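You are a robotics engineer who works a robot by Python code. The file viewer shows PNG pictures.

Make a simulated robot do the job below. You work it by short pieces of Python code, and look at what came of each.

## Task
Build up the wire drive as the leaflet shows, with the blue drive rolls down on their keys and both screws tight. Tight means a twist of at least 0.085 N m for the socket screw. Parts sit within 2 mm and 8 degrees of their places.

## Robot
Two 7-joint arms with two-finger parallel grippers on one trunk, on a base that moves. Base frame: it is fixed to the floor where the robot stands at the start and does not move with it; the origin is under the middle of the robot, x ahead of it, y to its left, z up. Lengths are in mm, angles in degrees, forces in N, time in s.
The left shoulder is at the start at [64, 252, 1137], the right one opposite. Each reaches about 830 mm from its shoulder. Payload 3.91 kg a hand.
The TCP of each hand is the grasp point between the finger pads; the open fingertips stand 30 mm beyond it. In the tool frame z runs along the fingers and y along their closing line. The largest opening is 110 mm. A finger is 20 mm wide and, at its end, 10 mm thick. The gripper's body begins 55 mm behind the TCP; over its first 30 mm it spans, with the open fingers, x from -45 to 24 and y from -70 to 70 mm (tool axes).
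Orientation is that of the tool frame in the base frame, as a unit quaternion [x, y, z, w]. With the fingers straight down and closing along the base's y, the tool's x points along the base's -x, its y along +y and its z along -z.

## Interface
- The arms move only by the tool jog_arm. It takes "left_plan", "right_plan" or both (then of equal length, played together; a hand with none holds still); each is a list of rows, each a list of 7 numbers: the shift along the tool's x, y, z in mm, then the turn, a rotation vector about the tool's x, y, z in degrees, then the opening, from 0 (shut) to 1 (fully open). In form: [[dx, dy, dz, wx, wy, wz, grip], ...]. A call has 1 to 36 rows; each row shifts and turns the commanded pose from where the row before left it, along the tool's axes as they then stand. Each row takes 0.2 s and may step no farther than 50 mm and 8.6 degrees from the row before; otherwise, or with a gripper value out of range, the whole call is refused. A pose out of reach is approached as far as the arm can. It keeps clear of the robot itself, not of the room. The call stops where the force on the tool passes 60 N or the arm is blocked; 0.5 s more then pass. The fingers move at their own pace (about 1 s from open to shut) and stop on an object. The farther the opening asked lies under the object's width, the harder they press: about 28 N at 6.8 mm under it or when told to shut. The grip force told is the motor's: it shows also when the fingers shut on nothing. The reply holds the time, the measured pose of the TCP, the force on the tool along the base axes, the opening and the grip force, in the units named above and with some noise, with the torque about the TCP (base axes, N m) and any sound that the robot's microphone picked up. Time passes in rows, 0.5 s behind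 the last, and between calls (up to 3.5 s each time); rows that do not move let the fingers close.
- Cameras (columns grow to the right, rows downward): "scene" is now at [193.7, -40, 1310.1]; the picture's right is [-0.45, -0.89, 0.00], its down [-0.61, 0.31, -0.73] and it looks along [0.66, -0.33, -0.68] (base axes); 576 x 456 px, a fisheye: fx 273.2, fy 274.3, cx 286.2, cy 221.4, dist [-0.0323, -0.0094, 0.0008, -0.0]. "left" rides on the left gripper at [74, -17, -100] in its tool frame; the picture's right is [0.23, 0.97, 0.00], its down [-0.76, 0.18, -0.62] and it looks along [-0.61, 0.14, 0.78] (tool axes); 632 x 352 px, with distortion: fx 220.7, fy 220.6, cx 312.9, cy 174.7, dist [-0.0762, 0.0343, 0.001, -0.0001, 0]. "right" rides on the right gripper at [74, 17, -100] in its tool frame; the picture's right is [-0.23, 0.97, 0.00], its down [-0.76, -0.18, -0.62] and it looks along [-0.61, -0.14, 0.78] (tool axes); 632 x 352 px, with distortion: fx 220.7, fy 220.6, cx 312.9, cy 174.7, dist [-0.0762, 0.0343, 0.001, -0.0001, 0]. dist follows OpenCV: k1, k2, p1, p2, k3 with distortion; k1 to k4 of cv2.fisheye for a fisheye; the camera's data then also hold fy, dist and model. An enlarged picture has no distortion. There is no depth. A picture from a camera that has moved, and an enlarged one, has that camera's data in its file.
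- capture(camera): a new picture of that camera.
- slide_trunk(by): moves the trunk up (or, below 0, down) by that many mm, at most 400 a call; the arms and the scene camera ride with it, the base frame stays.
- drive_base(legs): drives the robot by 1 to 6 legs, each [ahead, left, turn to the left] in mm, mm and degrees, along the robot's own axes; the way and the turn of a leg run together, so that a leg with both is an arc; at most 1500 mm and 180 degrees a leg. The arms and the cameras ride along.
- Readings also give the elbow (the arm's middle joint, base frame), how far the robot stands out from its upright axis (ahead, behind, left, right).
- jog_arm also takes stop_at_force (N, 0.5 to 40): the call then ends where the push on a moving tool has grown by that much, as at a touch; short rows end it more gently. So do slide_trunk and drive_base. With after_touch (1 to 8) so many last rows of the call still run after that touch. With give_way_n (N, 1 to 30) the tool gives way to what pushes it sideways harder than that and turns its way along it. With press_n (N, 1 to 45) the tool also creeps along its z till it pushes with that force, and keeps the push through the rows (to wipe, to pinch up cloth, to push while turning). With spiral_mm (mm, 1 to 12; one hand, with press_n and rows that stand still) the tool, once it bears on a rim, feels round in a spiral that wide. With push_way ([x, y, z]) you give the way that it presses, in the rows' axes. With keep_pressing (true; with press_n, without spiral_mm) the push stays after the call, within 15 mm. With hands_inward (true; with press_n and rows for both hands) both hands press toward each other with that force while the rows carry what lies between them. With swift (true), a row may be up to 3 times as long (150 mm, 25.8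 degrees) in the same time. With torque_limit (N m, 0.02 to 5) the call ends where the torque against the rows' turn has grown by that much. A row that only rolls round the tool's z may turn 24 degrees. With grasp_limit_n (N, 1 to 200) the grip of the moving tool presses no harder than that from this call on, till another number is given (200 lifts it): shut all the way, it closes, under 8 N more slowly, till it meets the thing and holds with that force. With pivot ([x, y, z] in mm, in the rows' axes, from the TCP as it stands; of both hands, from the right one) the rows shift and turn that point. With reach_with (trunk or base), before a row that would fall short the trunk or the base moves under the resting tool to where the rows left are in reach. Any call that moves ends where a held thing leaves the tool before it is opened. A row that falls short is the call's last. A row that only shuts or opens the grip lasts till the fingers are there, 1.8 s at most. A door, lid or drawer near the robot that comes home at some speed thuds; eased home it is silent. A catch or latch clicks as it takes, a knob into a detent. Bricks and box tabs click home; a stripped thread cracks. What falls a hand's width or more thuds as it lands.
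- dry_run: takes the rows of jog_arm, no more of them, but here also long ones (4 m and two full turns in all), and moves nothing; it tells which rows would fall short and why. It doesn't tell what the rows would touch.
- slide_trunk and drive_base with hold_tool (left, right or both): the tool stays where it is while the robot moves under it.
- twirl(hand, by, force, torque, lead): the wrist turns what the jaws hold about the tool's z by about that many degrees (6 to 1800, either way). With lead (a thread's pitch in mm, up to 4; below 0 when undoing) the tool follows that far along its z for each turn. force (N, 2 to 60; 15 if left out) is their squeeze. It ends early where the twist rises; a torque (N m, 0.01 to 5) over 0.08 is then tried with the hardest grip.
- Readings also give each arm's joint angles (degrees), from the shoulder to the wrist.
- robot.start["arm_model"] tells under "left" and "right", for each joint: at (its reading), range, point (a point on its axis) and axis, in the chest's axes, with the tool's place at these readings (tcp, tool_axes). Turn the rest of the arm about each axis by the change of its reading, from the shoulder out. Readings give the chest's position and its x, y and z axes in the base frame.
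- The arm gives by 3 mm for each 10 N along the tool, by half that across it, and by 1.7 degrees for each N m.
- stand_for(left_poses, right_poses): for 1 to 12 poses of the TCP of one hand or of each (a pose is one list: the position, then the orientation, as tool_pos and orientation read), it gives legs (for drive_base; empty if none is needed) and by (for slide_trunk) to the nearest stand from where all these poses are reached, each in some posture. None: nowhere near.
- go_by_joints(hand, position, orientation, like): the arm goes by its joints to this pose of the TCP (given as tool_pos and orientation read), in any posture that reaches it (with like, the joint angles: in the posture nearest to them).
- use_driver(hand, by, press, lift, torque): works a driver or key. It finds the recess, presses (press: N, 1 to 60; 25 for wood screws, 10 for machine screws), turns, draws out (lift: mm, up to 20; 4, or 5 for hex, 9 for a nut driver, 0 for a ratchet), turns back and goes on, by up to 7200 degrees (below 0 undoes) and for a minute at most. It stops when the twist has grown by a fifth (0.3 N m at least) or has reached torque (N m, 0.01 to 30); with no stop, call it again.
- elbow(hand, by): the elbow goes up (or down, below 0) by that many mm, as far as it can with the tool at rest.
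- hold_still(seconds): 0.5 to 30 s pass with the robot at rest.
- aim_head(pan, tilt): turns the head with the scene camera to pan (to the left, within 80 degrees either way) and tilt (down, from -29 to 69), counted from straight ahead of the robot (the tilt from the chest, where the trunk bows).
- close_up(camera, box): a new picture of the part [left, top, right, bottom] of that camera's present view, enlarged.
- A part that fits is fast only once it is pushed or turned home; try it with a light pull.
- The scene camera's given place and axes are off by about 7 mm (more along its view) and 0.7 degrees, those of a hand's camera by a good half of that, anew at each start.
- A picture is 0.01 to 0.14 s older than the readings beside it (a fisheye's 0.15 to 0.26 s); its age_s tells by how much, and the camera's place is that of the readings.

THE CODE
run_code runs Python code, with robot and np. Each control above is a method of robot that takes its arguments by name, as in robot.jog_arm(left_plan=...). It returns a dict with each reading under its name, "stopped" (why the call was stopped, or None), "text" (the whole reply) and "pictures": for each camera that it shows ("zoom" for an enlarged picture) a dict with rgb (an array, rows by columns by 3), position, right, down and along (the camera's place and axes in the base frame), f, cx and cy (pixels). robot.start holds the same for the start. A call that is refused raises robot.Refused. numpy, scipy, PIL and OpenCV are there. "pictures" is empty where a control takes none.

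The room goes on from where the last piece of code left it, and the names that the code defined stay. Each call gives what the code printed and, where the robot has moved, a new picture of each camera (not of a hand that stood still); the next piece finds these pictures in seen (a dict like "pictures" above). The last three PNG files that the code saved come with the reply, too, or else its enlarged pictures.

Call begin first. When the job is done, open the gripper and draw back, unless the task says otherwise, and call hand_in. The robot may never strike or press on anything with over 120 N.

Request:
begin()

```text
The code runs in /workdir/runs/start0.
time: 0.0
left_tool_pos: [431.7, 28.4, 1223.5]
left_orientation: [0.0, 1.0, -0.001, 0.001]
left_force: [0.0, 0.4, -0.2]
left_moment: [0.02, 0.0, 0.01]
left_opening: 109.9
left_grip_force: 0.0
left_joint angles: [143.6, 13.5, -75.8, 85.2, -64.0, 110.8, -100.0]
left_elbow: [356.1, 300.2, 1294.0]
right_tool_pos: [375.1, -391.1, 1173.9]
right_orientation: [-0.001, 1.0, 0.001, 0.001]
right_force: [0.7, 0.4, -0.6]
right_moment: [-0.01, 0.01, -0.02]
right_opening: 110.3
right_grip_force: 0.1
right_joint angles: [21.9, 120.5, 26.8, 111.5, 125.9, -95.9, 32.0]
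right_elbow: [105.0, -531.7, 1312.1]
trunk travel left (down, up): [-400.0, 114.0]
robot x, y, heading: [1.6, 2.7, -0.1]
stands out: [476.0, 291.0, 371.0, 612.0]
chest position: [46.1, -0.5, 1146.3]
chest axes: [[0.8926, 0.0, -0.4508], [0.0, 1.0, 0.0], [0.4508, 0.0, 0.8926]]
head pan, tilt: [-26.7, 42.9]
at 0 s; pictures: scene, right, left
```

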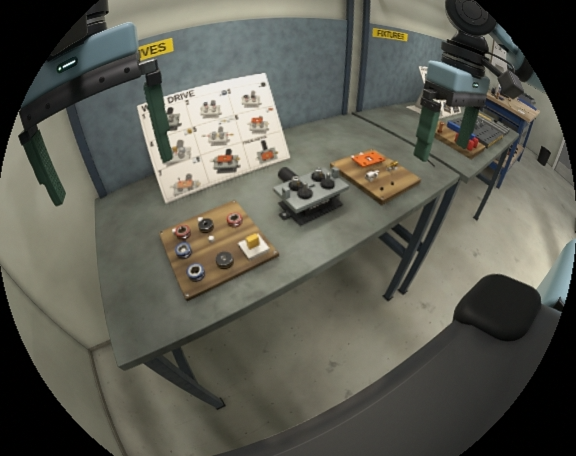

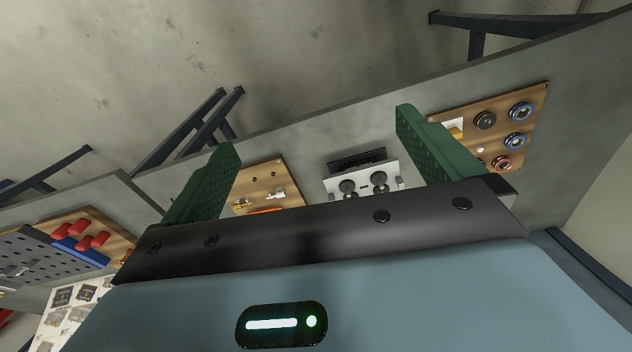

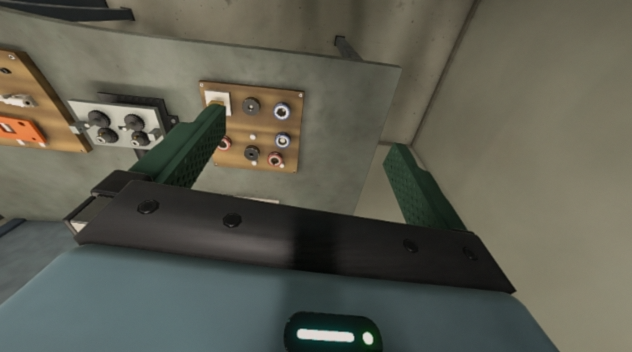

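```python
from PIL import Image
import cv2, time
print(robot.start.keys())
print(robot.start['pictures']['scene'].keys())
print(robot.start['arm_model'])
def save(p,name,s=1):
    im=Image.fromarray(p['rgb'] if isinstance(p,dict) else p)
    if s!=1: im=im.resize((int(im.width*s),int(im.height*s)),Image.LANCZOS)
    im.save(name)
r=robot.close_up(camera='scene',box=[130,65,300,205]); print(r['text']); z=r['pictures']['zoom']; print(z['rgb'].shape); save(z,'a.png',1.5)
r=robot.close_up(camera='scene',box=[150,190,290,305]); save(r['pictures']['zoom'],'b.png',1.5)
r=robot.close_up(camera='scene',box=[265,130,425,240]); save(r['pictures']['zoom'],'c.png',1.5)
```

```text
dict_keys(['stopped', 'text', 'time', 'left_tool_pos', 'left_orientation', 'left_force', 'left_moment', 'left_opening', 'left_grip_force', 'left_joint angles', 'left_elbow', 'right_tool_pos', 'right_orientation', 'right_force', 'right_moment', 'right_opening', 'right_grip_force', 'right_joint angles', 'right_elbow', 'trunk travel left (down, up)', 'robot x, y, heading', 'stands out', 'chest position', 'chest axes', 'head pan, tilt', 'pictures', 'arm_model'])
dict_keys(['position', 'right', 'down', 'along', 'f', 'cx', 'cy', 'fy', 'dist', 'model', 'age_s', 'rgb'])
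{'left': {'at': [143.62, 13.48, -75.82, 85.23, -63.98, 110.76, -100.01], 'range': [[-66.0, 170.0], [-23.0, 147.0], [-147.0, 147.0], [2.0, 144.0], [-164.0, 164.0], [-115.0, 115.0], [-172.0, 172.0]], 'point': [[20.0, 182.0, 0.0], [20.0, 252.0, 0.0], [77.6, 275.3, 78.2], [210.1, 301.3, 270.4], [226.0, 220.1, 331.4], [222.9, 27.9, 413.1], [247.7, 27.8, 364.1]], 'axis': [[0.0, -1.0, 0.0], [-0.8051, 0.0, 0.5931], [-0.5768, -0.2331, -0.7829], [0.8144, -0.2382, -0.5291], [0.015, 0.9202, -0.3912], [0.8786, 0.1747, 0.4446], [-0.4517, 0.0014, 0.8922]], 'slides': [False, False, False, False, False, False, False], 'tcp': [308.7, 27.6, 243.6], 'tool_axes': [[-0.8922, -0.0008, -0.4517], [-0.0001, 1.0, -0.0017], [0.4517, -0.0014, -0.8922]]}, 'right': {'at': [21.87, 120.46, 26.78, 111.47, 125.87, -95.9, 32.0], 'range': [[-66.0, 170.0], [-23.0, 147.0], [-147.0, 147.0], [2.0, 144.0], [-164.0, 164.0], [-115.0, 115.0], [-172.0, 172.0]], 'point': [[20.0, -182.0, 0.0], [20.0, -252.0, 0.0], [1.1, -338.1, 47.0], [-22.3, -532.0, 177.4], [49.2, -501.7, 244.6], [196.6, -391.4, 343.3], [221.5, -391.4, 294.3]], 'axis': [[0.0, -1.0, 0.0], [-0.928, 0.0, -0.3725], [-0.1888, -0.862, 0.4704], [-0.7048, 0.4525, 0.5463], [0.7054, 0.5281, 0.4728], [0.4734, -0.8475, 0.2402], [0.4522, -0.0002, -0.8919]], 'slides': [False, False, False, False, False, False, False], 'tcp': [282.5, -391.4, 173.9], 'tool_axes': [[-0.8919, -0.0011, -0.4522], [-0.0008, 1.0, -0.0007], [0.4522, -0.0002, -0.8919]]}}
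2.54 times; it has an f, cx and cy of its own
(576, 576, 3)
at 0 s; pictures: a.png, b.png, c.png
```

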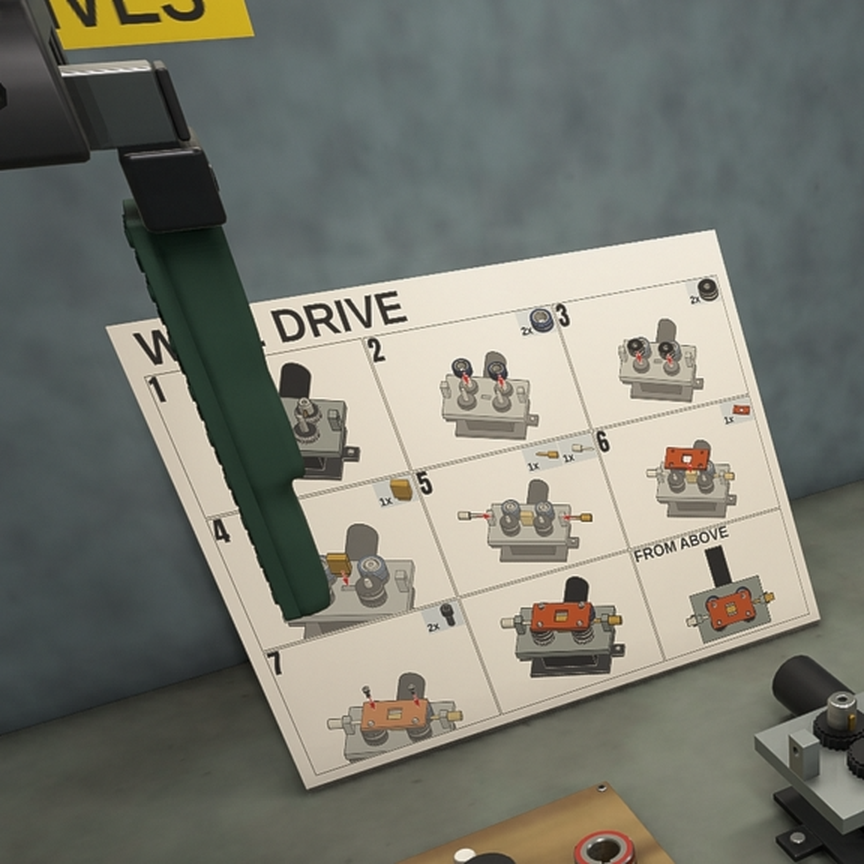

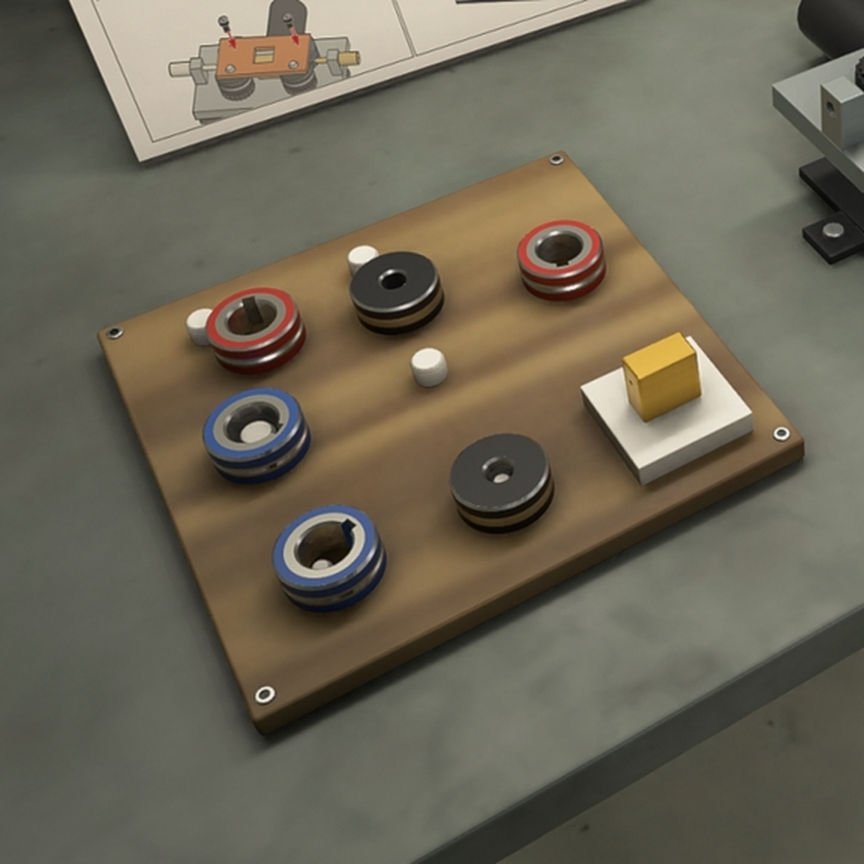

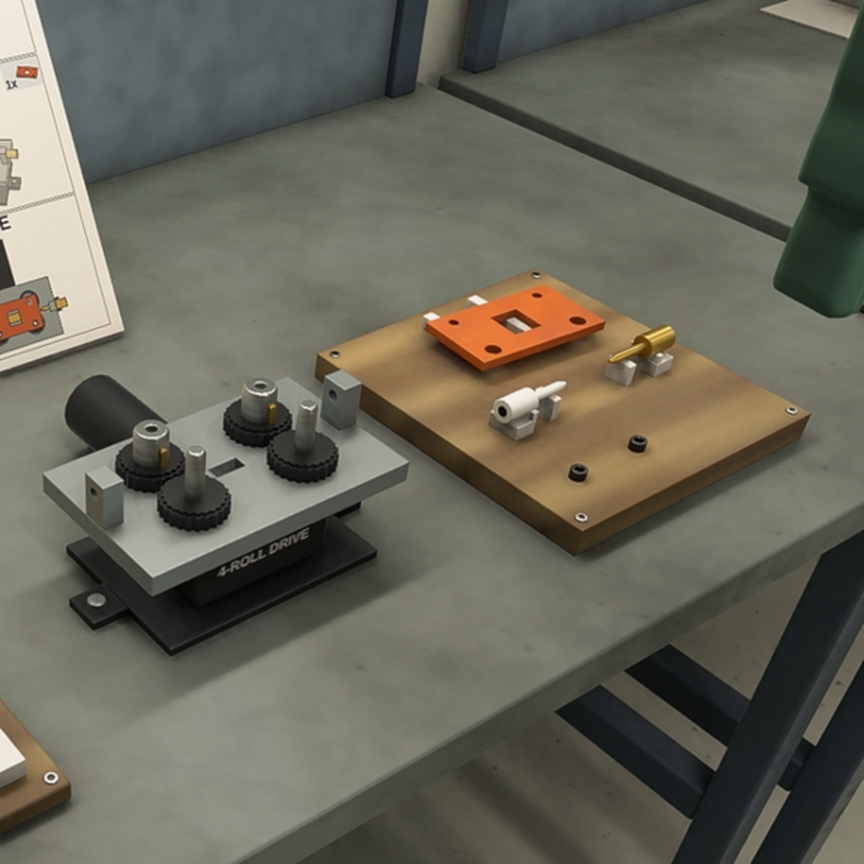

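```python
def zoom(cam,box,name=None,s=1.5):
    r=robot.close_up(camera=cam,box=[float(b) for b in box]); z=r['pictures']['zoom']
    if name: save(z,name,s)
    return z
z=zoom('scene',[190,80,240,130],'a.png')
z=zoom('scene',[230,75,290,135],'b.png')
z=zoom('scene',[200,110,260,170],'c.png')
print({k:v for k,v in z.items() if k!='rgb'})
```

```text
{'position': array([ 193.7,  -40. , 1310.1]), 'right': array([-0.4491, -0.8935,  0.    ]), 'down': array([-0.6077,  0.3055, -0.7331]), 'along': array([ 0.655 , -0.3292, -0.6802]), 'f': 2148.8, 'cx': 769.6, 'cy': 977.4, 'age_s': 0.196}
at 0 s; pictures: a.png, b.png, c.png
```

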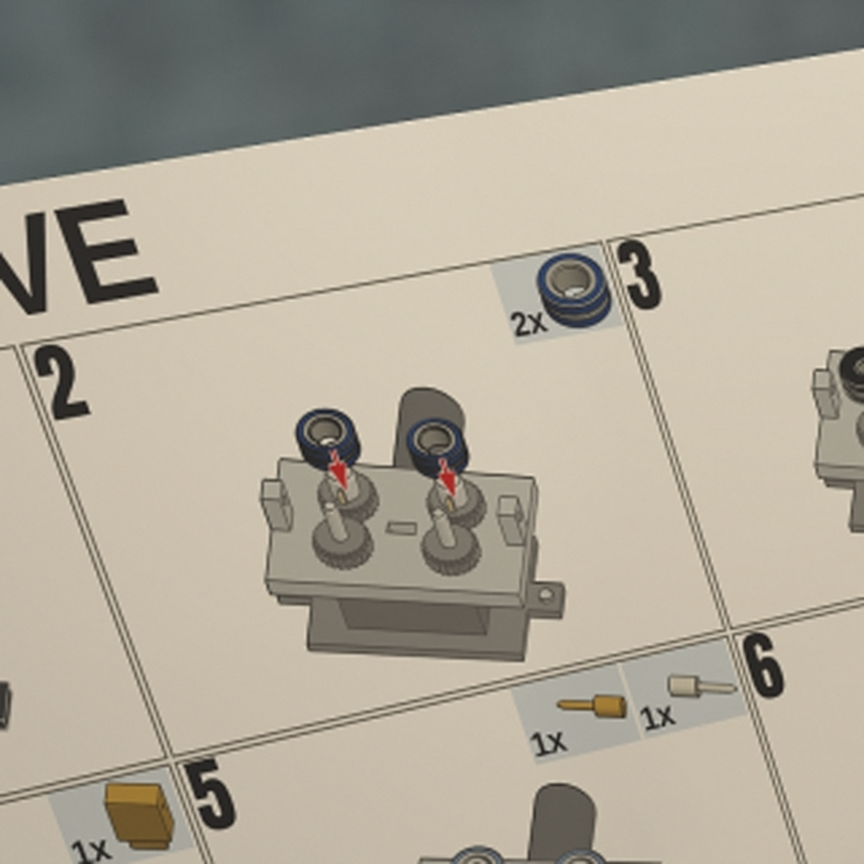

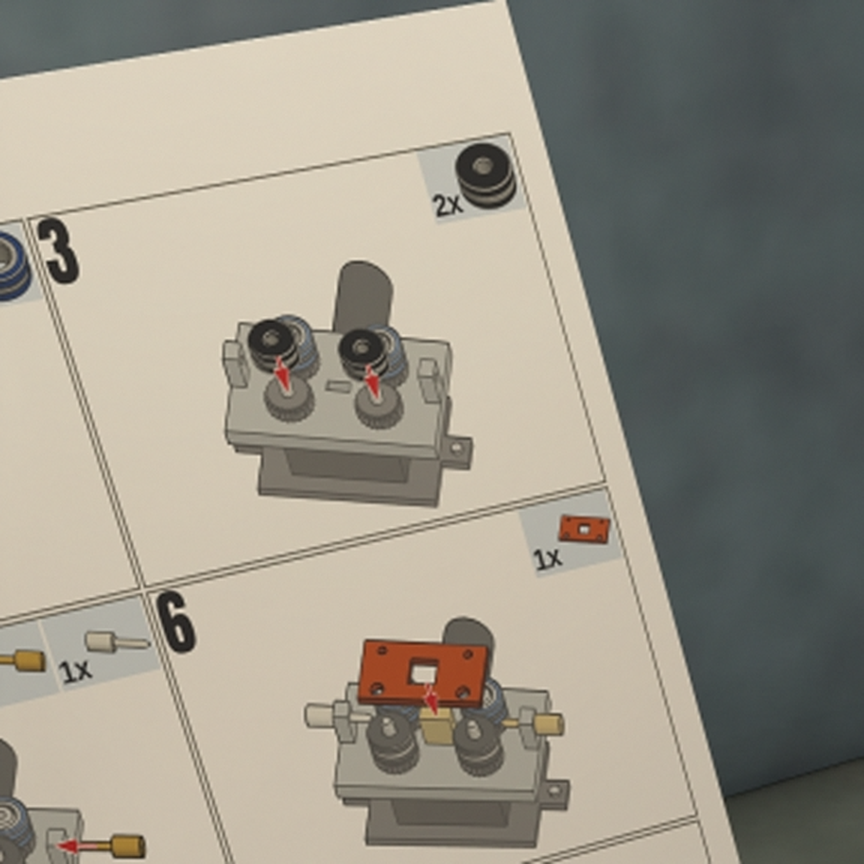

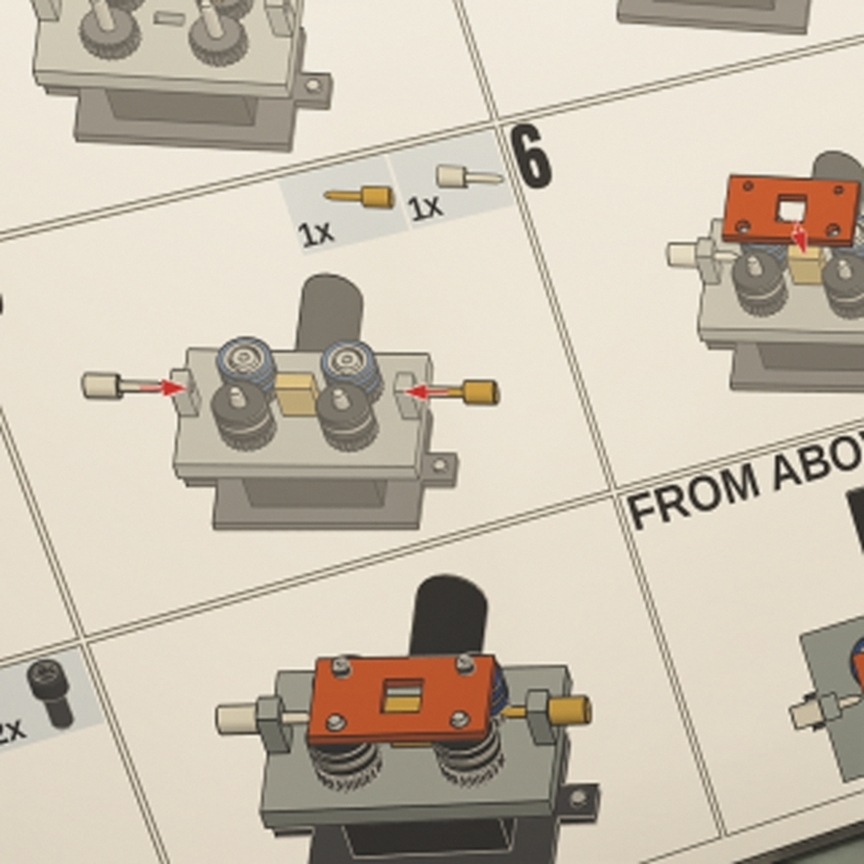

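```python
from scipy.spatial.transform import Rotation as Rot
np.set_printoptions(precision=2,suppress=True,linewidth=160)
def ray(p,u,v):
    f=p['f']; fy=p.get('fy',f)
    if p.get('dist') is not None and len(p.get('dist',[])):
        K=np.array([[f,0,p['cx']],[0,fy,p['cy']],[0,0,1.]]); D=np.array(p['dist'],float)
        pt=np.array([[[u,v]]],float)
        if 'fish' in str(p.get('model','')):
            x,y=cv2.fisheye.undistortPoints(pt,K,D)[0,0]
        else:
            x,y=cv2.undistortPointsIter(pt,K,D,None,None,(3,100,1e-9))[0,0]
    else:
        x=(u-p['cx'])/f; y=(v-p['cy'])/fy
    d=x*np.array(p['right'])+y*np.array(p['down'])+np.array(p['along'])
    return np.array(p['position'],float), d/np.linalg.norm(d)
def proj(p,X):
    X=np.atleast_2d(np.array(X,float))-np.array(p['position'])
    M=np.array([p['right'],p['down'],p['along']],float)
    c=X@np.linalg.inv(M)
    f=p['f']; fy=p.get('fy',f)
    if p.get('dist') is not None and len(p.get('dist',[])):
        K=np.array([[f,0,p['cx']],[0,fy,p['cy']],[0,0,1.]]); D=np.array(p['dist'],float)
        if 'fish' in str(p.get('model','')):
            o=cv2.fisheye.projectPoints(c.reshape(-1,1,3),np.zeros(3),np.zeros(3),K,D)[0][:,0]
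        else:
            o=cv2.projectPoints(c.reshape(-1,1,3),np.zeros(3),np.zeros(3),K,D)[0][:,0]
        return o
    return np.c_[p['cx']+f*c[:,0]/c[:,2], p['cy']+fy*c[:,1]/c[:,2]]
def onz(p,u,v,z):
    o,d=ray(p,u,v); return o+d*(z-o[2])/d[2]
def tri(rays):
    A=np.zeros((3,3)); b=np.zeros(3)
    for o,d in rays:
        M=np.eye(3)-np.outer(d,d); A+=M; b+=M@o
    X=np.linalg.solve(A,b)
    return X,[round(float(np.linalg.norm(np.cross(X-o,d))),2) for o,d in rays]
P=robot.start['pictures']
for k in P: print(k,{a:b for a,b in P[k].items() if a!='rgb'})
S,L,R=P['scene'],P['left'],P['right']
print('blue front',tri([ray(S,196,270),ray(L,282,111),ray(R,521,109)]))
print('blue back',tri([ray(S,183.5,249),ray(L,283,141),ray(R,516,140)]))
print('black front',tri([ray(S,224.5,258.5),ray(L,252,105),ray(R,485,119)]))
print('board corner',tri([ray(S,187.5,295),ray(L,302,93),ray(R,547,84)]))
print('plate corner',tri([ray(S,297.5,208),ray(L,158,104),ray(R,398,160)]))
```

```text
scene {'position': array([ 193.7,  -40. , 1310.1]), 'right': array([-0.45, -0.89,  0.  ]), 'down': array([-0.61,  0.31, -0.73]), 'along': array([ 0.66, -0.33, -0.68]), 'f': 273.2, 'cx': 286.2, 'cy': 221.4, 'fy': 274.3, 'dist': array([-0.03, -0.01,  0.  , -0.  ]), 'model': 'fisheye', 'age_s': 0.196}
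right {'position': array([ 302.8, -375.5, 1272.9]), 'right': array([ 0.23,  0.97, -0.  ]), 'down': array([ 0.76, -0.18,  0.62]), 'along': array([ 0.61, -0.14, -0.78]), 'f': 220.7, 'cx': 312.9, 'cy': 174.7, 'fy': 220.6, 'dist': array([-0.08,  0.03,  0.  , -0.  ,  0.  ]), 'model': 'radial', 'age_s': 0.129}
left {'position': array([ 357.2,   10.4, 1323.9]), 'right': array([-0.23,  0.97, -0.  ]), 'down': array([0.76, 0.18, 0.62]), 'along': array([ 0.61,  0.14, -0.78]), 'f': 220.7, 'cx': 312.9, 'cy': 174.7, 'fy': 220.6, 'dist': array([-0.08,  0.03,  0.  , -0.  ,  0.  ]), 'model': 'radial', 'age_s': 0.123}
blue front (array([551.52, -16.68, 877.86]), [9.03, 4.43, 8.05])
blue back (array([622.96,  -3.35, 877.61]), [7.29, 3.98, 6.41])
black front (array([555.57, -80.78, 877.33]), [9.18, 5.92, 5.58])
board corner (array([510.03,  16.86, 868.56]), [6.66, 5.59, 3.32])
plate corner (array([ 583.93, -262.97,  915.19]), [13.47, 14.0, 3.96])
at 0 s; pictures: none, as the robot has not moved
```

```python
r=robot.drive_base(legs=[[0,-300,0]]); print(r['text'])
r=robot.aim_head(pan=0,tilt=30); print(r['text'])
```

```text
time: 3.3
left_tool_pos: [432.0, -265.9, 1224.8]
left_orientation: [-0.004, 1.0, -0.001, 0.001]
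left_force: [0.5, 0.8, 0.6]
left_moment: [0.01, -0.02, 0.01]
left_opening: 109.9
left_grip_force: 0.1
left_joint angles: [143.6, 13.5, -75.8, 85.2, -64.0, 110.8, -100.0]
left_elbow: [352.4, 10.5, 1290.3]
right_tool_pos: [378.8, -685.3, 1174.0]
right_orientation: [-0.003, 1.0, 0.0, 0.001]
right_force: [-0.3, -0.3, -0.5]
right_moment: [0.0, -0.01, -0.01]
right_opening: 110.3
right_grip_force: 0.0
right_joint angles: [21.9, 120.5, 26.8, 111.5, 125.9, -95.9, 32.0]
right_elbow: [113.7, -829.8, 1317.1]
trunk travel left (down, up): [-400.0, 114.0]
robot x, y, heading: [-2.2, -294.0, 0.4]
stands out: [476.0, 291.0, 372.0, 611.0]
chest position: [46.3, -295.4, 1146.2]
chest axes: [[0.8926, 0.0048, -0.4508], [-0.0058, 1.0, -0.0007], [0.4508, 0.0032, 0.8926]]
head pan, tilt: [-26.7, 42.9]
time: 4.6
left_tool_pos: [432.5, -266.6, 1224.4]
left_orientation: [-0.004, 1.0, -0.001, 0.001]
left_force: [0.6, 0.6, 1.3]
left_moment: [-0.01, 0.02, 0.03]
left_opening: 109.9
left_grip_force: 0.1
left_joint angles: [143.6, 13.5, -75.8, 85.2, -64.0, 110.8, -100.0]
left_elbow: [355.4, 5.3, 1293.4]
right_tool_pos: [378.5, -686.2, 1172.5]
right_orientation: [-0.003, 1.0, 0.0, 0.001]
right_force: [-0.5, -0.4, 0.1]
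right_moment: [0.0, -0.02, 0.0]
right_opening: 110.3
right_grip_force: 0.2
right_joint angles: [21.9, 120.5, 26.8, 111.5, 125.9, -95.9, 32.0]
right_elbow: [113.7, -829.8, 1317.1]
trunk travel left (down, up): [-400.0, 114.0]
robot x, y, heading: [-2.2, -294.3, 0.4]
stands out: [476.0, 291.0, 371.0, 612.0]
chest position: [46.8, -296.9, 1145.3]
chest axes: [[0.8926, 0.0051, -0.4508], [-0.0057, 1.0, 0.0], [0.4508, 0.0026, 0.8926]]
head pan, tilt: [0.0, 29.9]
at 5 s; pictures: scene, right, left
```

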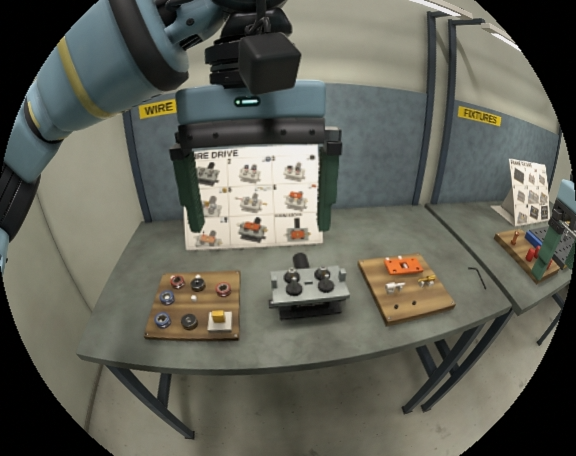

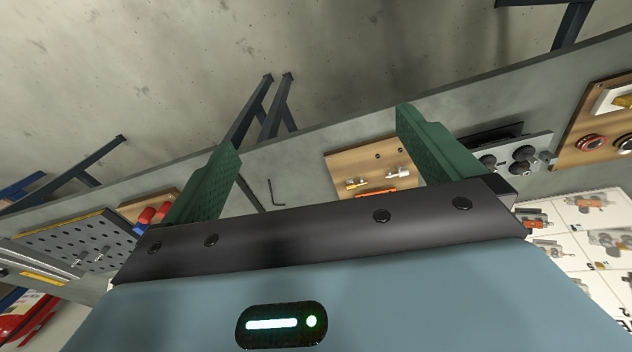

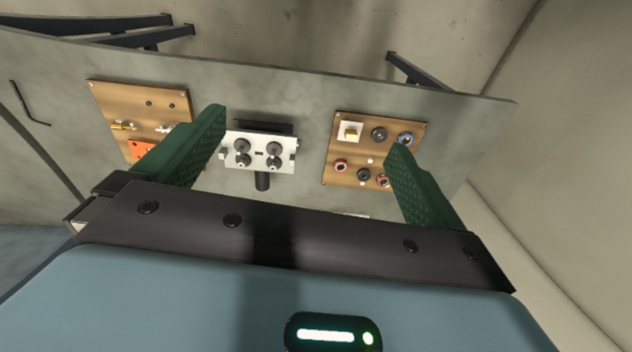

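```python
state={}
def upd(r):
    global last
    last=r
    for k in ('left','right'):
        if k+'_tool_pos' in r:
            state[k]=dict(p=np.array(r[k+'_tool_pos'],float),R=Rot.from_quat(r[k+'_orientation']),F=np.array(r[k+'_force']),M=np.array(r[k+'_moment']),op=r[k+'_opening'],gf=r[k+'_grip_force'],q=r[k+'_joint angles'],el=r[k+'_elbow'])
    return r
upd(r)
grip={'left':1.0,'right':1.0}
def Rdown(yaw=0,):
    # fingers down; yaw about base z
    return Rot.from_euler('z',yaw,degrees=True)*Rot.from_quat([0,1,0,0])
def rows_to(p0,R0,p1,R1,g,step=40,ang=7.5,nmin=1):
    p0=np.array(p0,float);p1=np.array(p1,float)
    rv=(R0.inv()*R1).as_rotvec()
    n=int(max(nmin,np.ceil(np.linalg.norm(p1-p0)/step),np.ceil(np.degrees(np.linalg.norm(rv))/ang)))
    rows=[];Rc=R0
    for i in range(n):
        d=Rc.inv().apply((p1-p0)/n)
        rows.append([*map(float,d),*map(float,np.degrees(rv/n)),float(g)])
        Rc=Rc*Rot.from_rotvec(rv/n)
    return rows
def show(h):
    s=state[h]
    zz=s['R'].apply([0,0,1]); yy=s['R'].apply([0,1,0])
    print(h,'p',s['p'],'z',np.round(zz,3).tolist(),'yaw %.1f'%np.degrees(np.arctan2(-yy[0],yy[1])),'F',s['F'],'M',s['M'],'op',s['op'],'gf',s['gf'],'| stop:',last.get('stopped'))
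def extra(r):
    known=('time','left_','right_','trunk travel','robot x','stands out','chest ','head pan')
    return [l for l in r['text'].split('\n') if not l.startswith(known)]
def jog(h,rows,quiet=False,**kw):
    r=upd(robot.jog_arm(**{h+'_plan':rows},**kw)); grip[h]=rows[-1][6]
    if not quiet:
        show(h)
    e=extra(r)
    if e: print('   ',e)
    return r
def move(h,p=None,R=None,g=None,step=40,ang=7.5,nmin=1,quiet=False,settle=0,**kw):
    s=state[h]
    p=s['p'] if p is None else p; R=s['R'] if R is None else R; g=grip[h] if g is None else g
    rows=rows_to(s['p'],s['R'],p,R,g,step,ang,nmin)+[[0,0,0,0,0,0,float(g)]]*settle
    for i in range(0,len(rows),36):
        r=jog(h,rows[i:i+36],quiet=quiet or i+36<len(rows),**kw)
        if r['stopped']: break
    return r
def dry(h,p,R):
    s=state[h]
    rows=rows_to(s['p'],s['R'],p,R,grip[h],step=49,ang=8.5)
    if len(rows)>36: rows=rows_to(s['p'],s['R'],p,R,grip[h],step=200,ang=30)
    print(robot.dry_run(**{h+'_plan':rows})['text'])
dry('left',[480,-20,1180],Rdown(0))
r=move('left',[480,-20,1180],Rdown(0))
print(state['left']['q'],state['left']['el'])
```

```text
every row is in reach
left p [ 477.8  -19.9 1180.4] z [0.0, 0.002, -1.0] yaw -0.2 F [ 0.4 -0.6  0.2] M [ 0.   -0.03  0.02] op 109.9 gf 0.1 | stop: None
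    ["left joints allow a turn about the tool's z of: [40.0, -310.0]"]
[145.9, 47.7, -89.2, 94.7, -67.9, 110.1, -129.5] [273.5, 184.9, 1254.1]
at 6 s; pictures: scene, left
```

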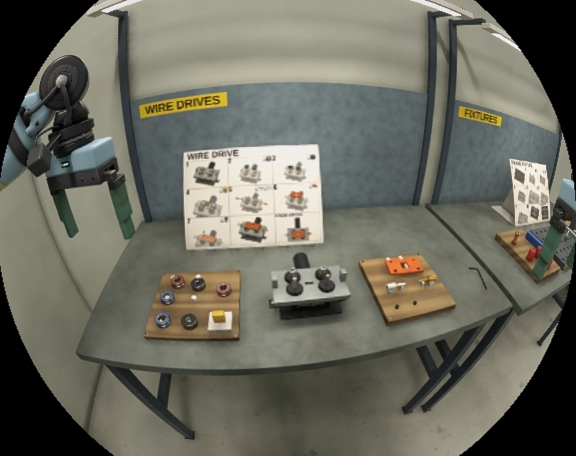

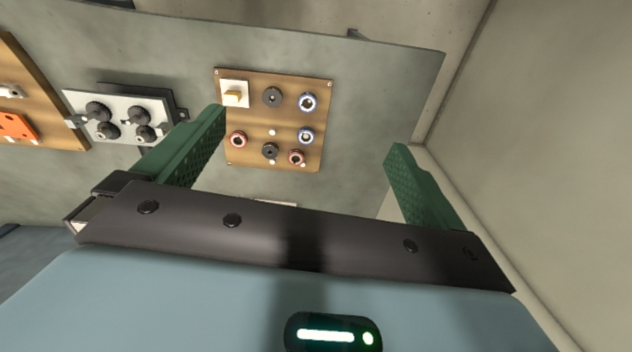

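```python
z=zoom('scene',[180,145,240,220],'a.png',1.8)
z=zoom('scene',[183,200,243,252],'b.png',1.8)
z=zoom('scene',[230,195,325,252],'c.png',2)
```

```text
at 6 s; pictures: a.png, b.png, c.png
```

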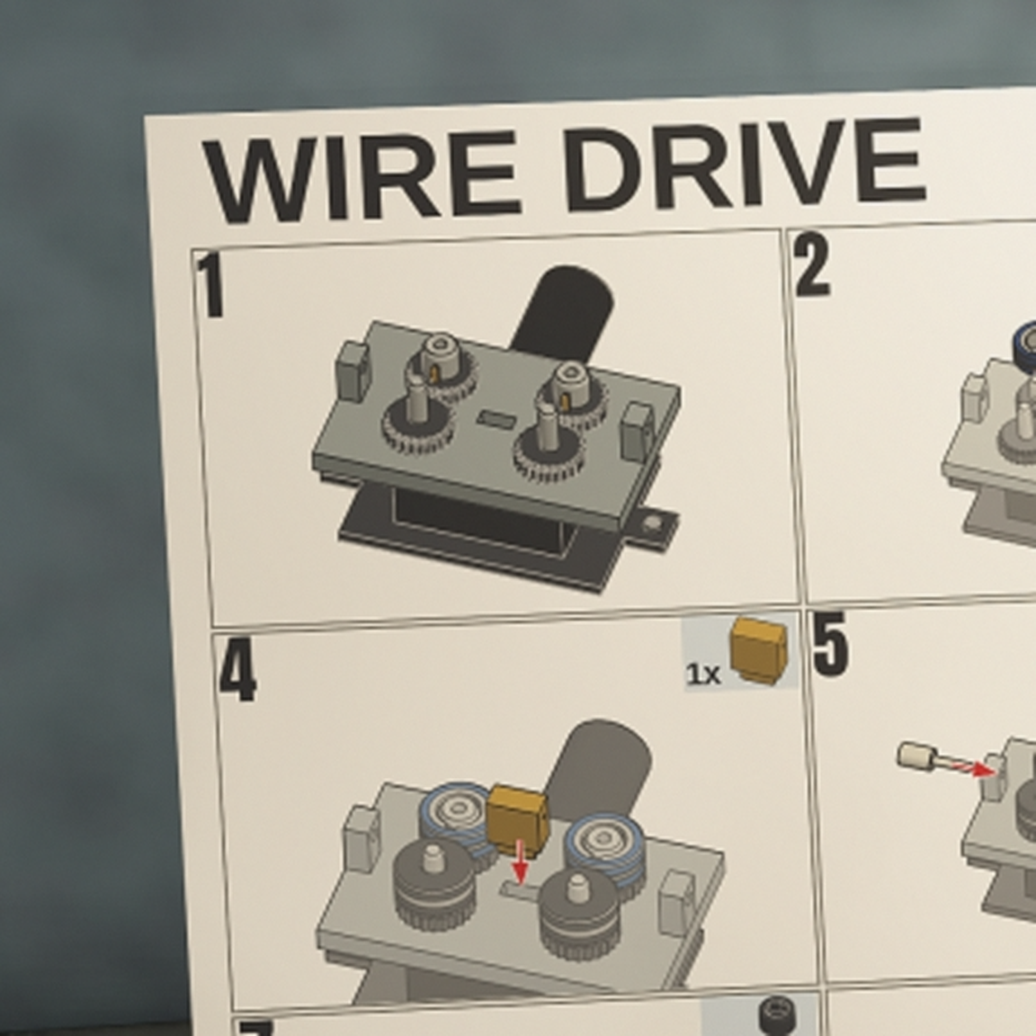

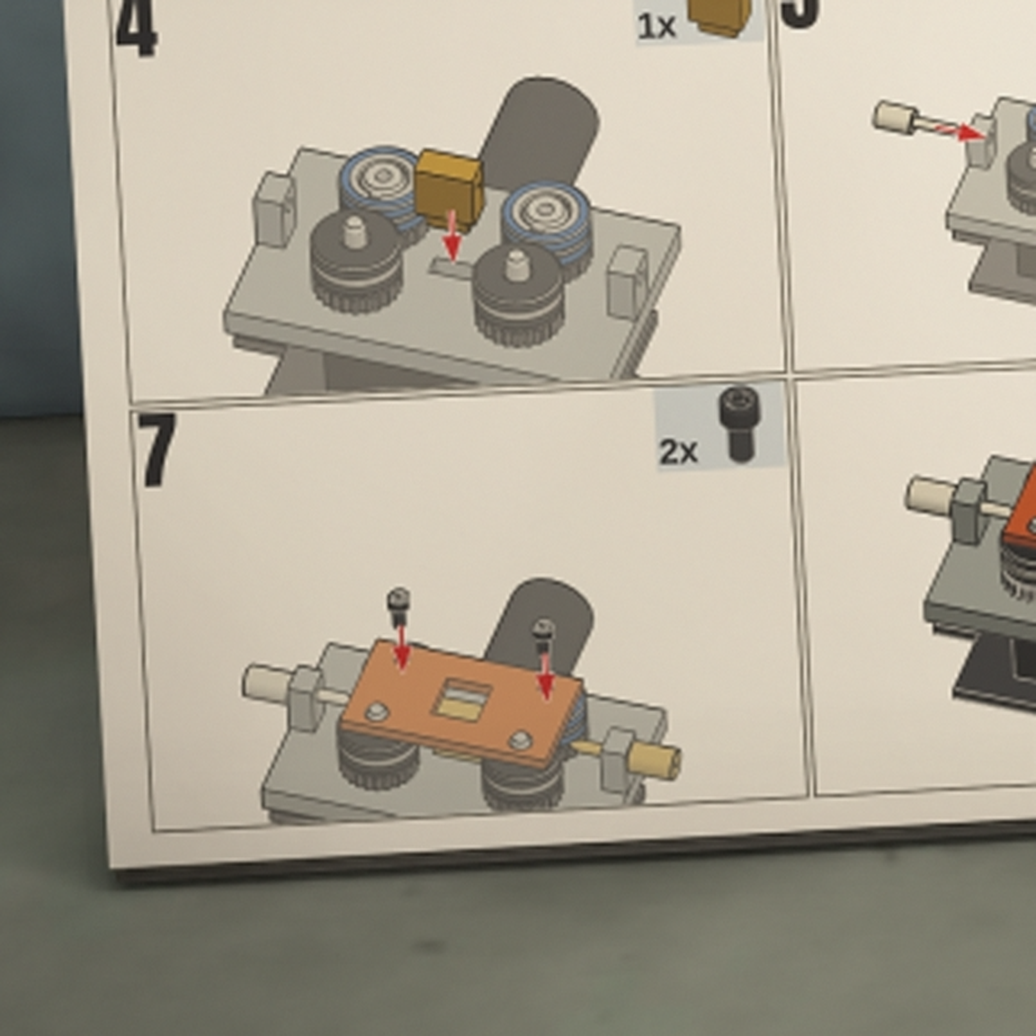

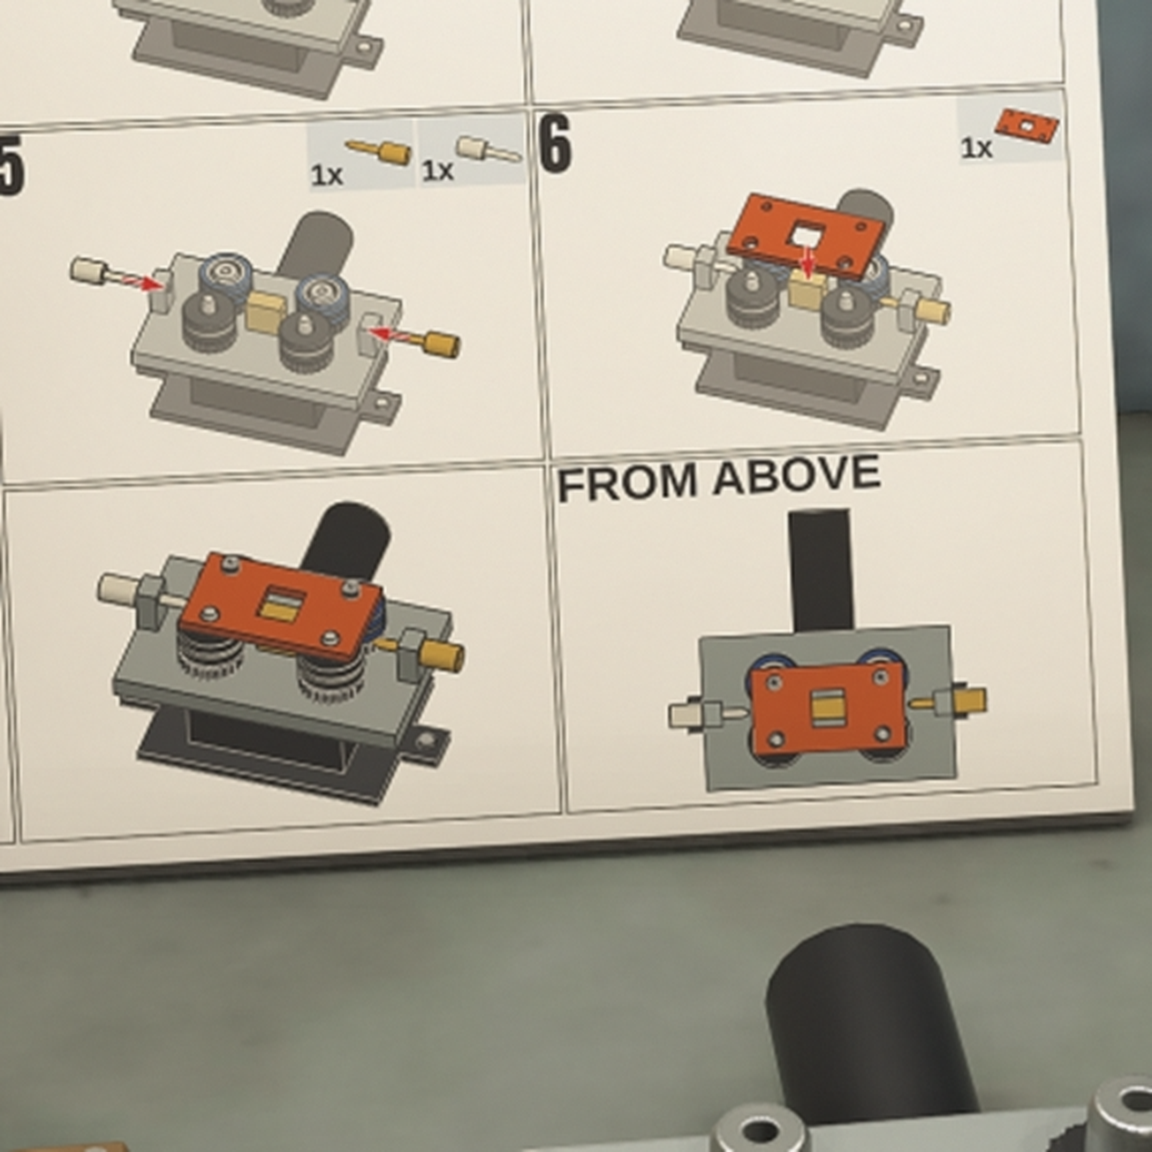

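```python
zs_drive=zoom('scene',[262,240,358,330],'a.png',2)
zs_lb=zoom('scene',[140,255,246,345],'b.png',2)
zs_rb=zoom('scene',[355,235,495,330],'c.png',2)
```

```text
at 6 s; pictures: a.png, b.png, c.png
```

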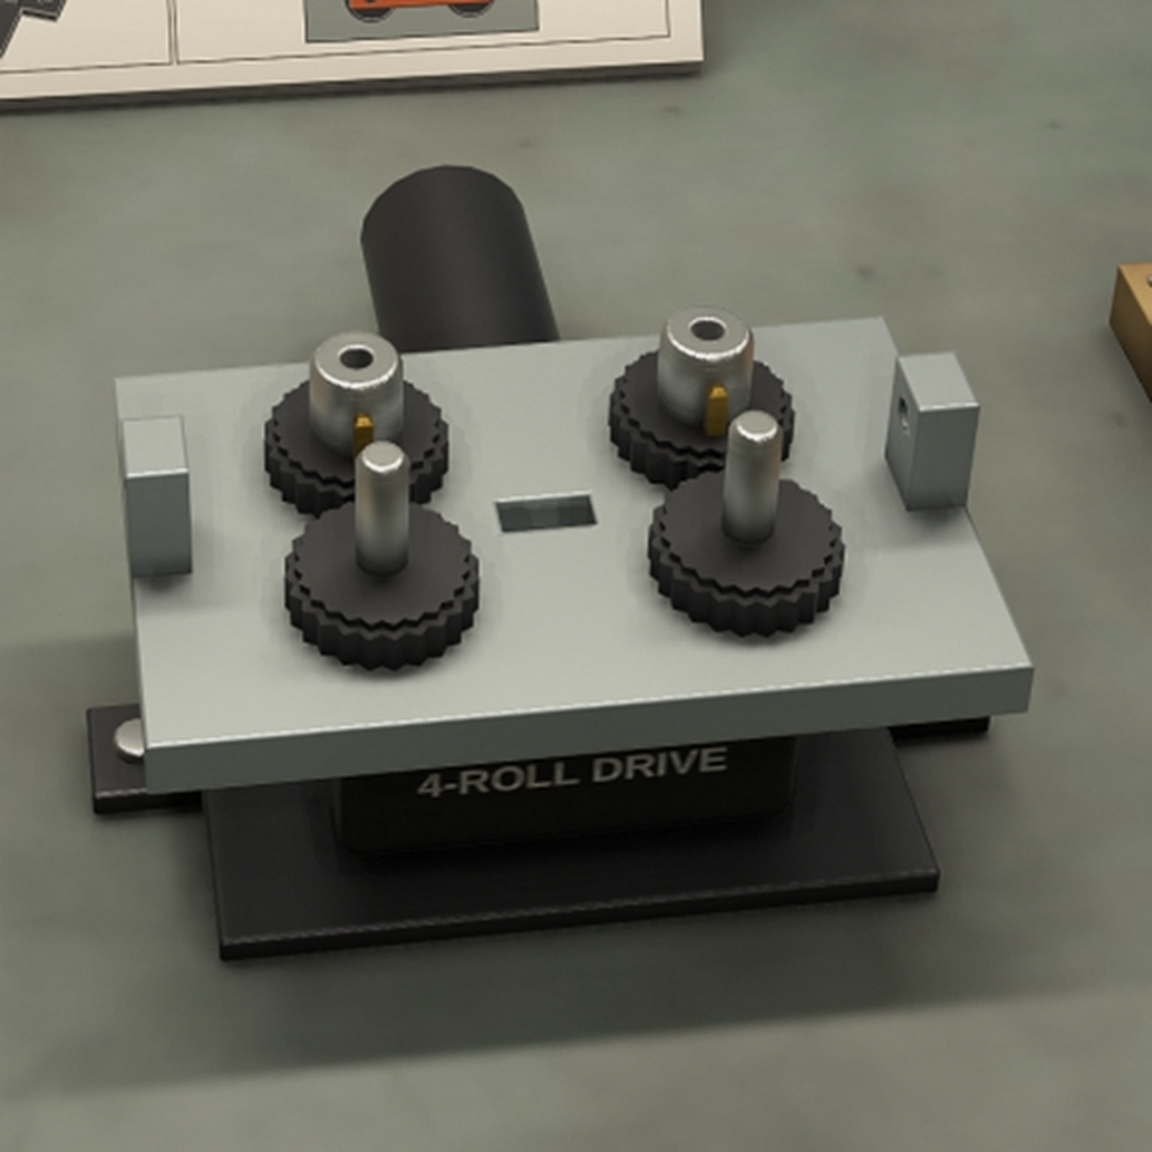

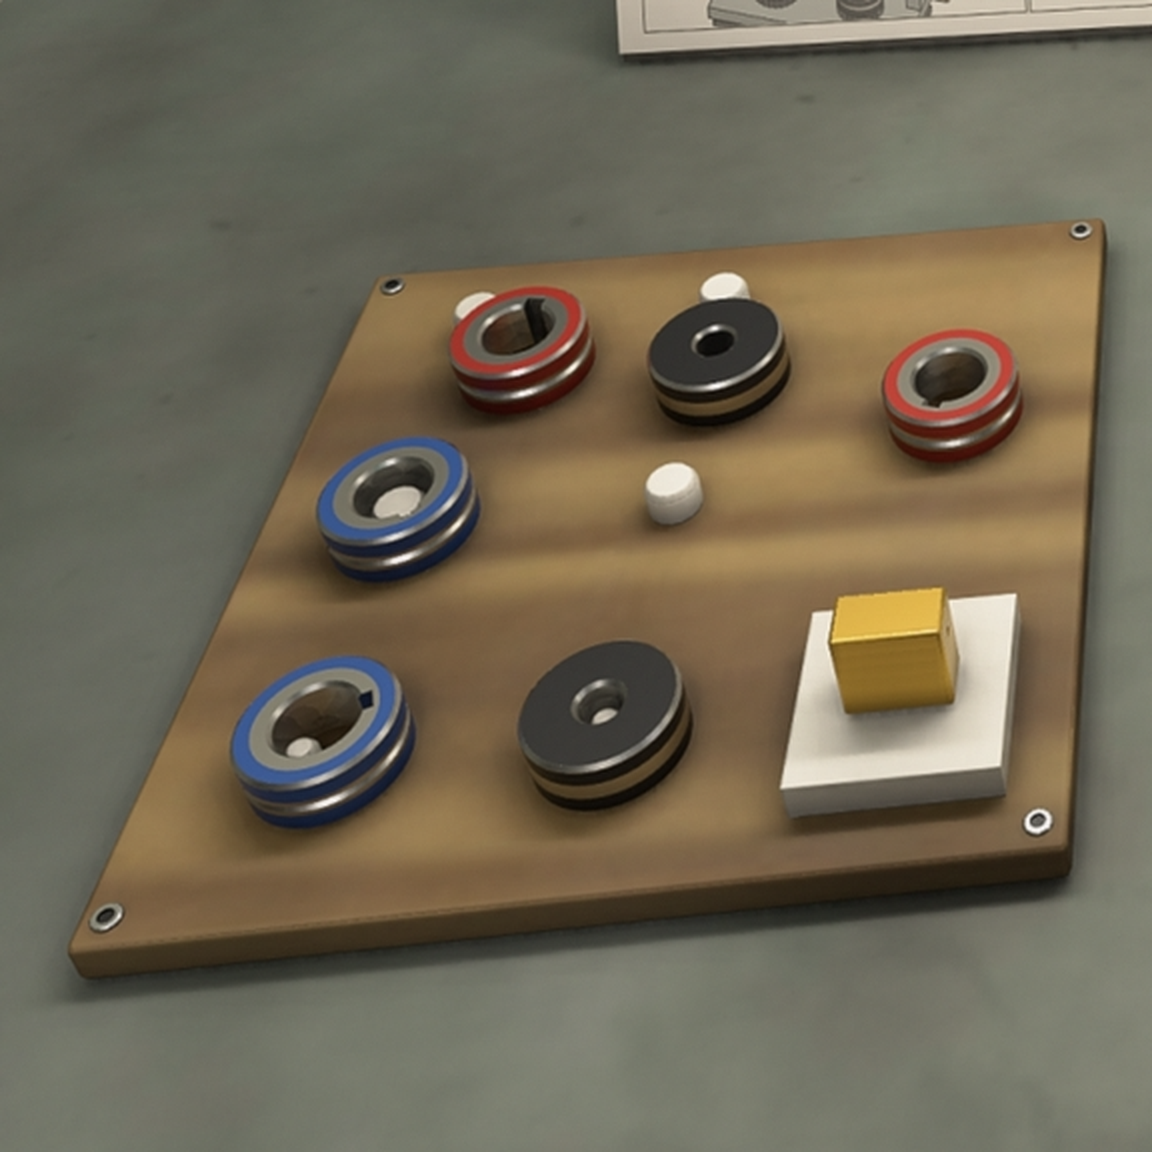

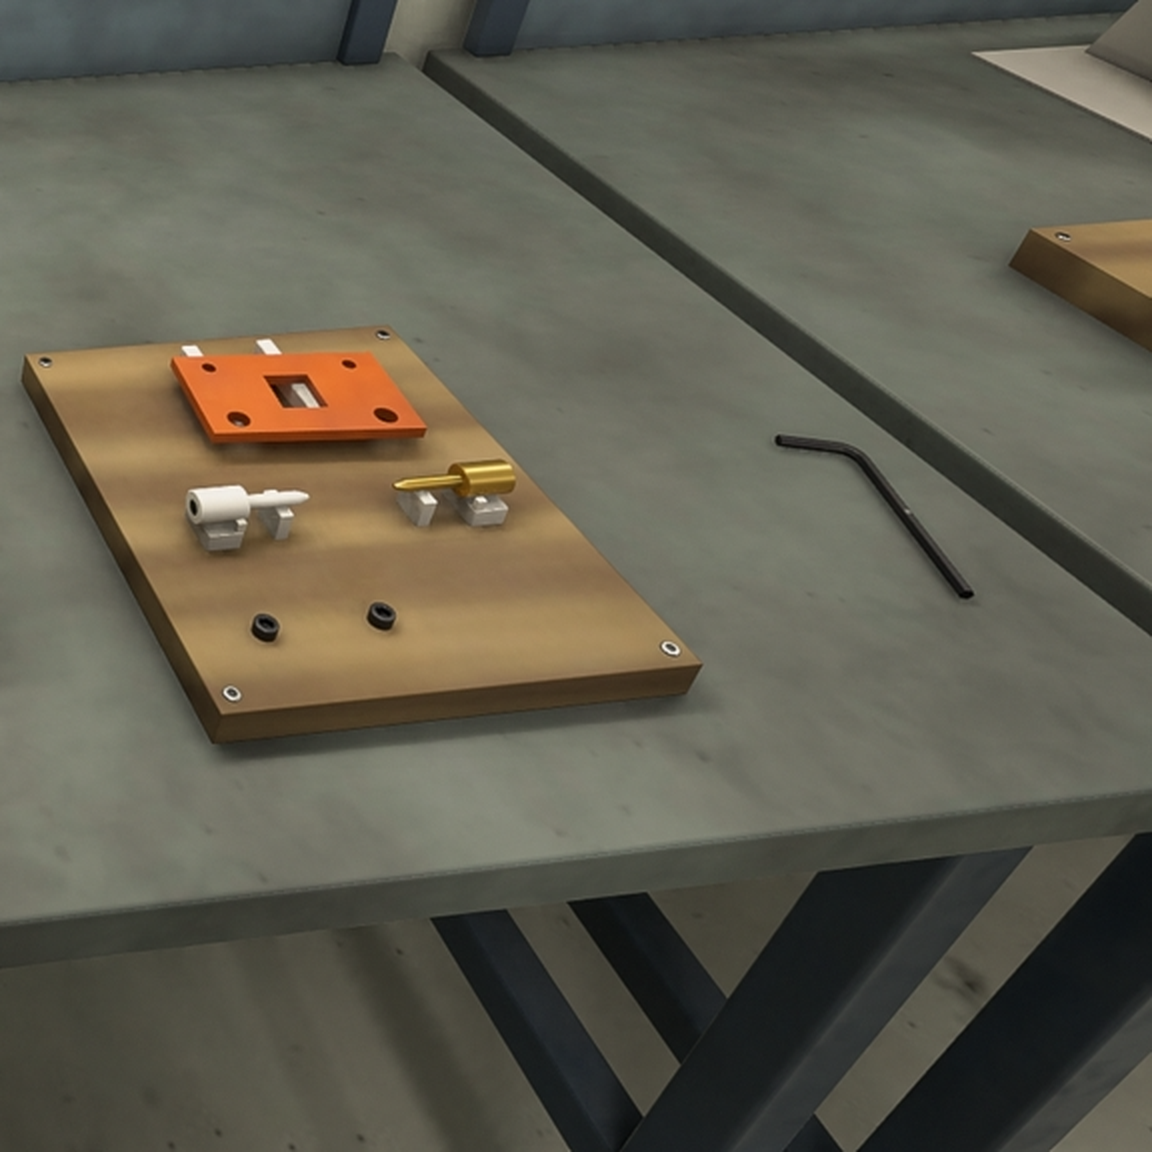

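```python
dry('left',[600,-70,990],Rdown(0))
r=move('left',[600,-70,990],Rdown(0),settle=2)
print(state['left']['q'],state['left']['el'])
for i in range(5):
    r=robot.capture(camera='left'); p=r['pictures']['left']; print(p['position'],np.round(p['along'],4).tolist(), list(r.keys())[:6])
print(r['text'])
for i in range(5):
    r=upd(robot.hold_still(seconds=0.5)); print(r['left_tool_pos'],r['left_orientation'],r['left_force'],r['left_joint angles'])
```

```text
every row is in reach
left p [603.  -71.1 987. ] z [0.0, 0.004, -1.0] yaw -0.1 F [-0.1  0.2  0.2] M [ 0.05  0.03 -0.02] op 109.9 gf 0.0 | stop: None
    ["left joints allow a turn about the tool's z of: [30.0, -310.0]"]
[125.2, 32.7, -97.2, 75.4, -82.6, 89.5, -138.3] [355.7, 109.9, 1178.5]
[ 528.5  -88.  1087.8] [0.607, 0.1436, -0.7816] ['stopped', 'text', 'taken', 'pictures']
[ 528.5  -88.  1087.8] [0.607, 0.1436, -0.7816] ['stopped', 'text', 'taken', 'pictures']
[ 528.5  -88.  1087.8] [0.607, 0.1436, -0.7816] ['stopped', 'text', 'taken', 'pictures']
[ 528.5  -88.  1087.8] [0.607, 0.1436, -0.7816] ['stopped', 'text', 'taken', 'pictures']
[ 528.5  -88.  1087.8] [0.607, 0.1436, -0.7816] ['stopped', 'text', 'taken', 'pictures']
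taken
[603.2, -71.1, 987.2] [0.001, 1.0, 0.002, 0.0] [0.7, 0.3, 0.0] [125.3, 32.8, -97.2, 75.5, -82.6, 89.5, -138.2]
[603.2, -71.1, 987.2] [0.001, 1.0, 0.002, 0.0] [-0.4, -0.2, -0.2] [125.3, 32.8, -97.2, 75.5, -82.6, 89.5, -138.2]
[603.3, -71.1, 987.2] [0.001, 1.0, 0.002, 0.0] [-0.4, 0.4, 0.0] [125.3, 32.8, -97.2, 75.5, -82.6, 89.5, -138.2]
[603.3, -71.1, 987.2] [0.001, 1.0, 0.002, 0.0] [-0.4, -0.1, -0.6] [125.3, 32.8, -97.2, 75.5, -82.6, 89.5, -138.2]
[603.2, -71.2, 987.2] [0.001, 1.0, 0.002, 0.0] [0.9, -0.2, -0.6] [125.3, 32.8, -97.2, 75.5, -82.6, 89.5, -138.2]
at 11 s; pictures: scene, left
```

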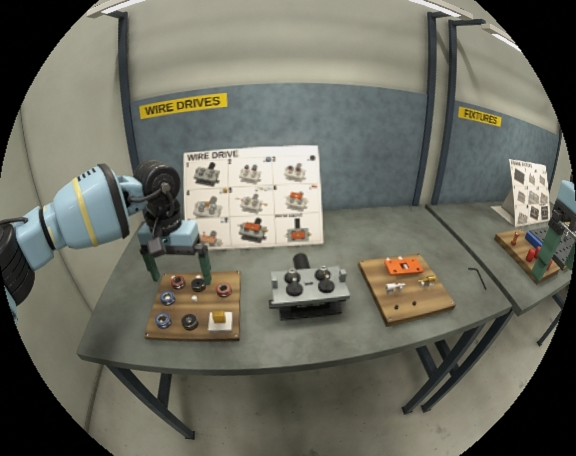

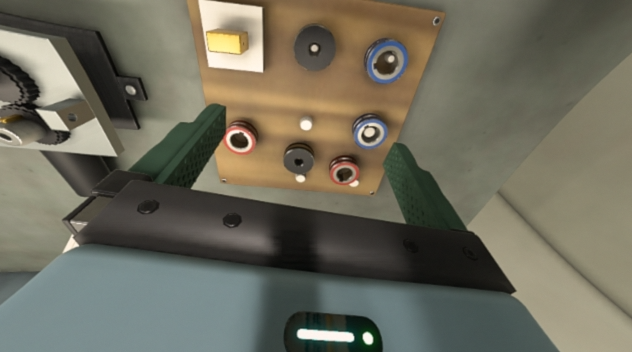

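```python
z1=zoom('left',[355,30,419,94],'a.png',1.5); print({k:v for k,v in z1.items() if k!='rgb'},z1['rgb'].shape)
z2=zoom('left',[340,100,400,160],'b.png',1.5)
z3=zoom('left',[190,0,350,90],'c.png',1.5); print(z3['rgb'].shape)
```

```text
{'position': array([ 528.7,  -88. , 1088. ]), 'right': array([-0.23,  0.97,  0.  ]), 'down': array([0.76, 0.17, 0.62]), 'along': array([ 0.61,  0.14, -0.78]), 'f': 1125.9, 'cx': -74.6, 'cy': 768.8, 'age_s': 0.132} (351, 632, 3)
(351, 632, 3)
at 11 s; pictures: a.png, b.png, c.png
```

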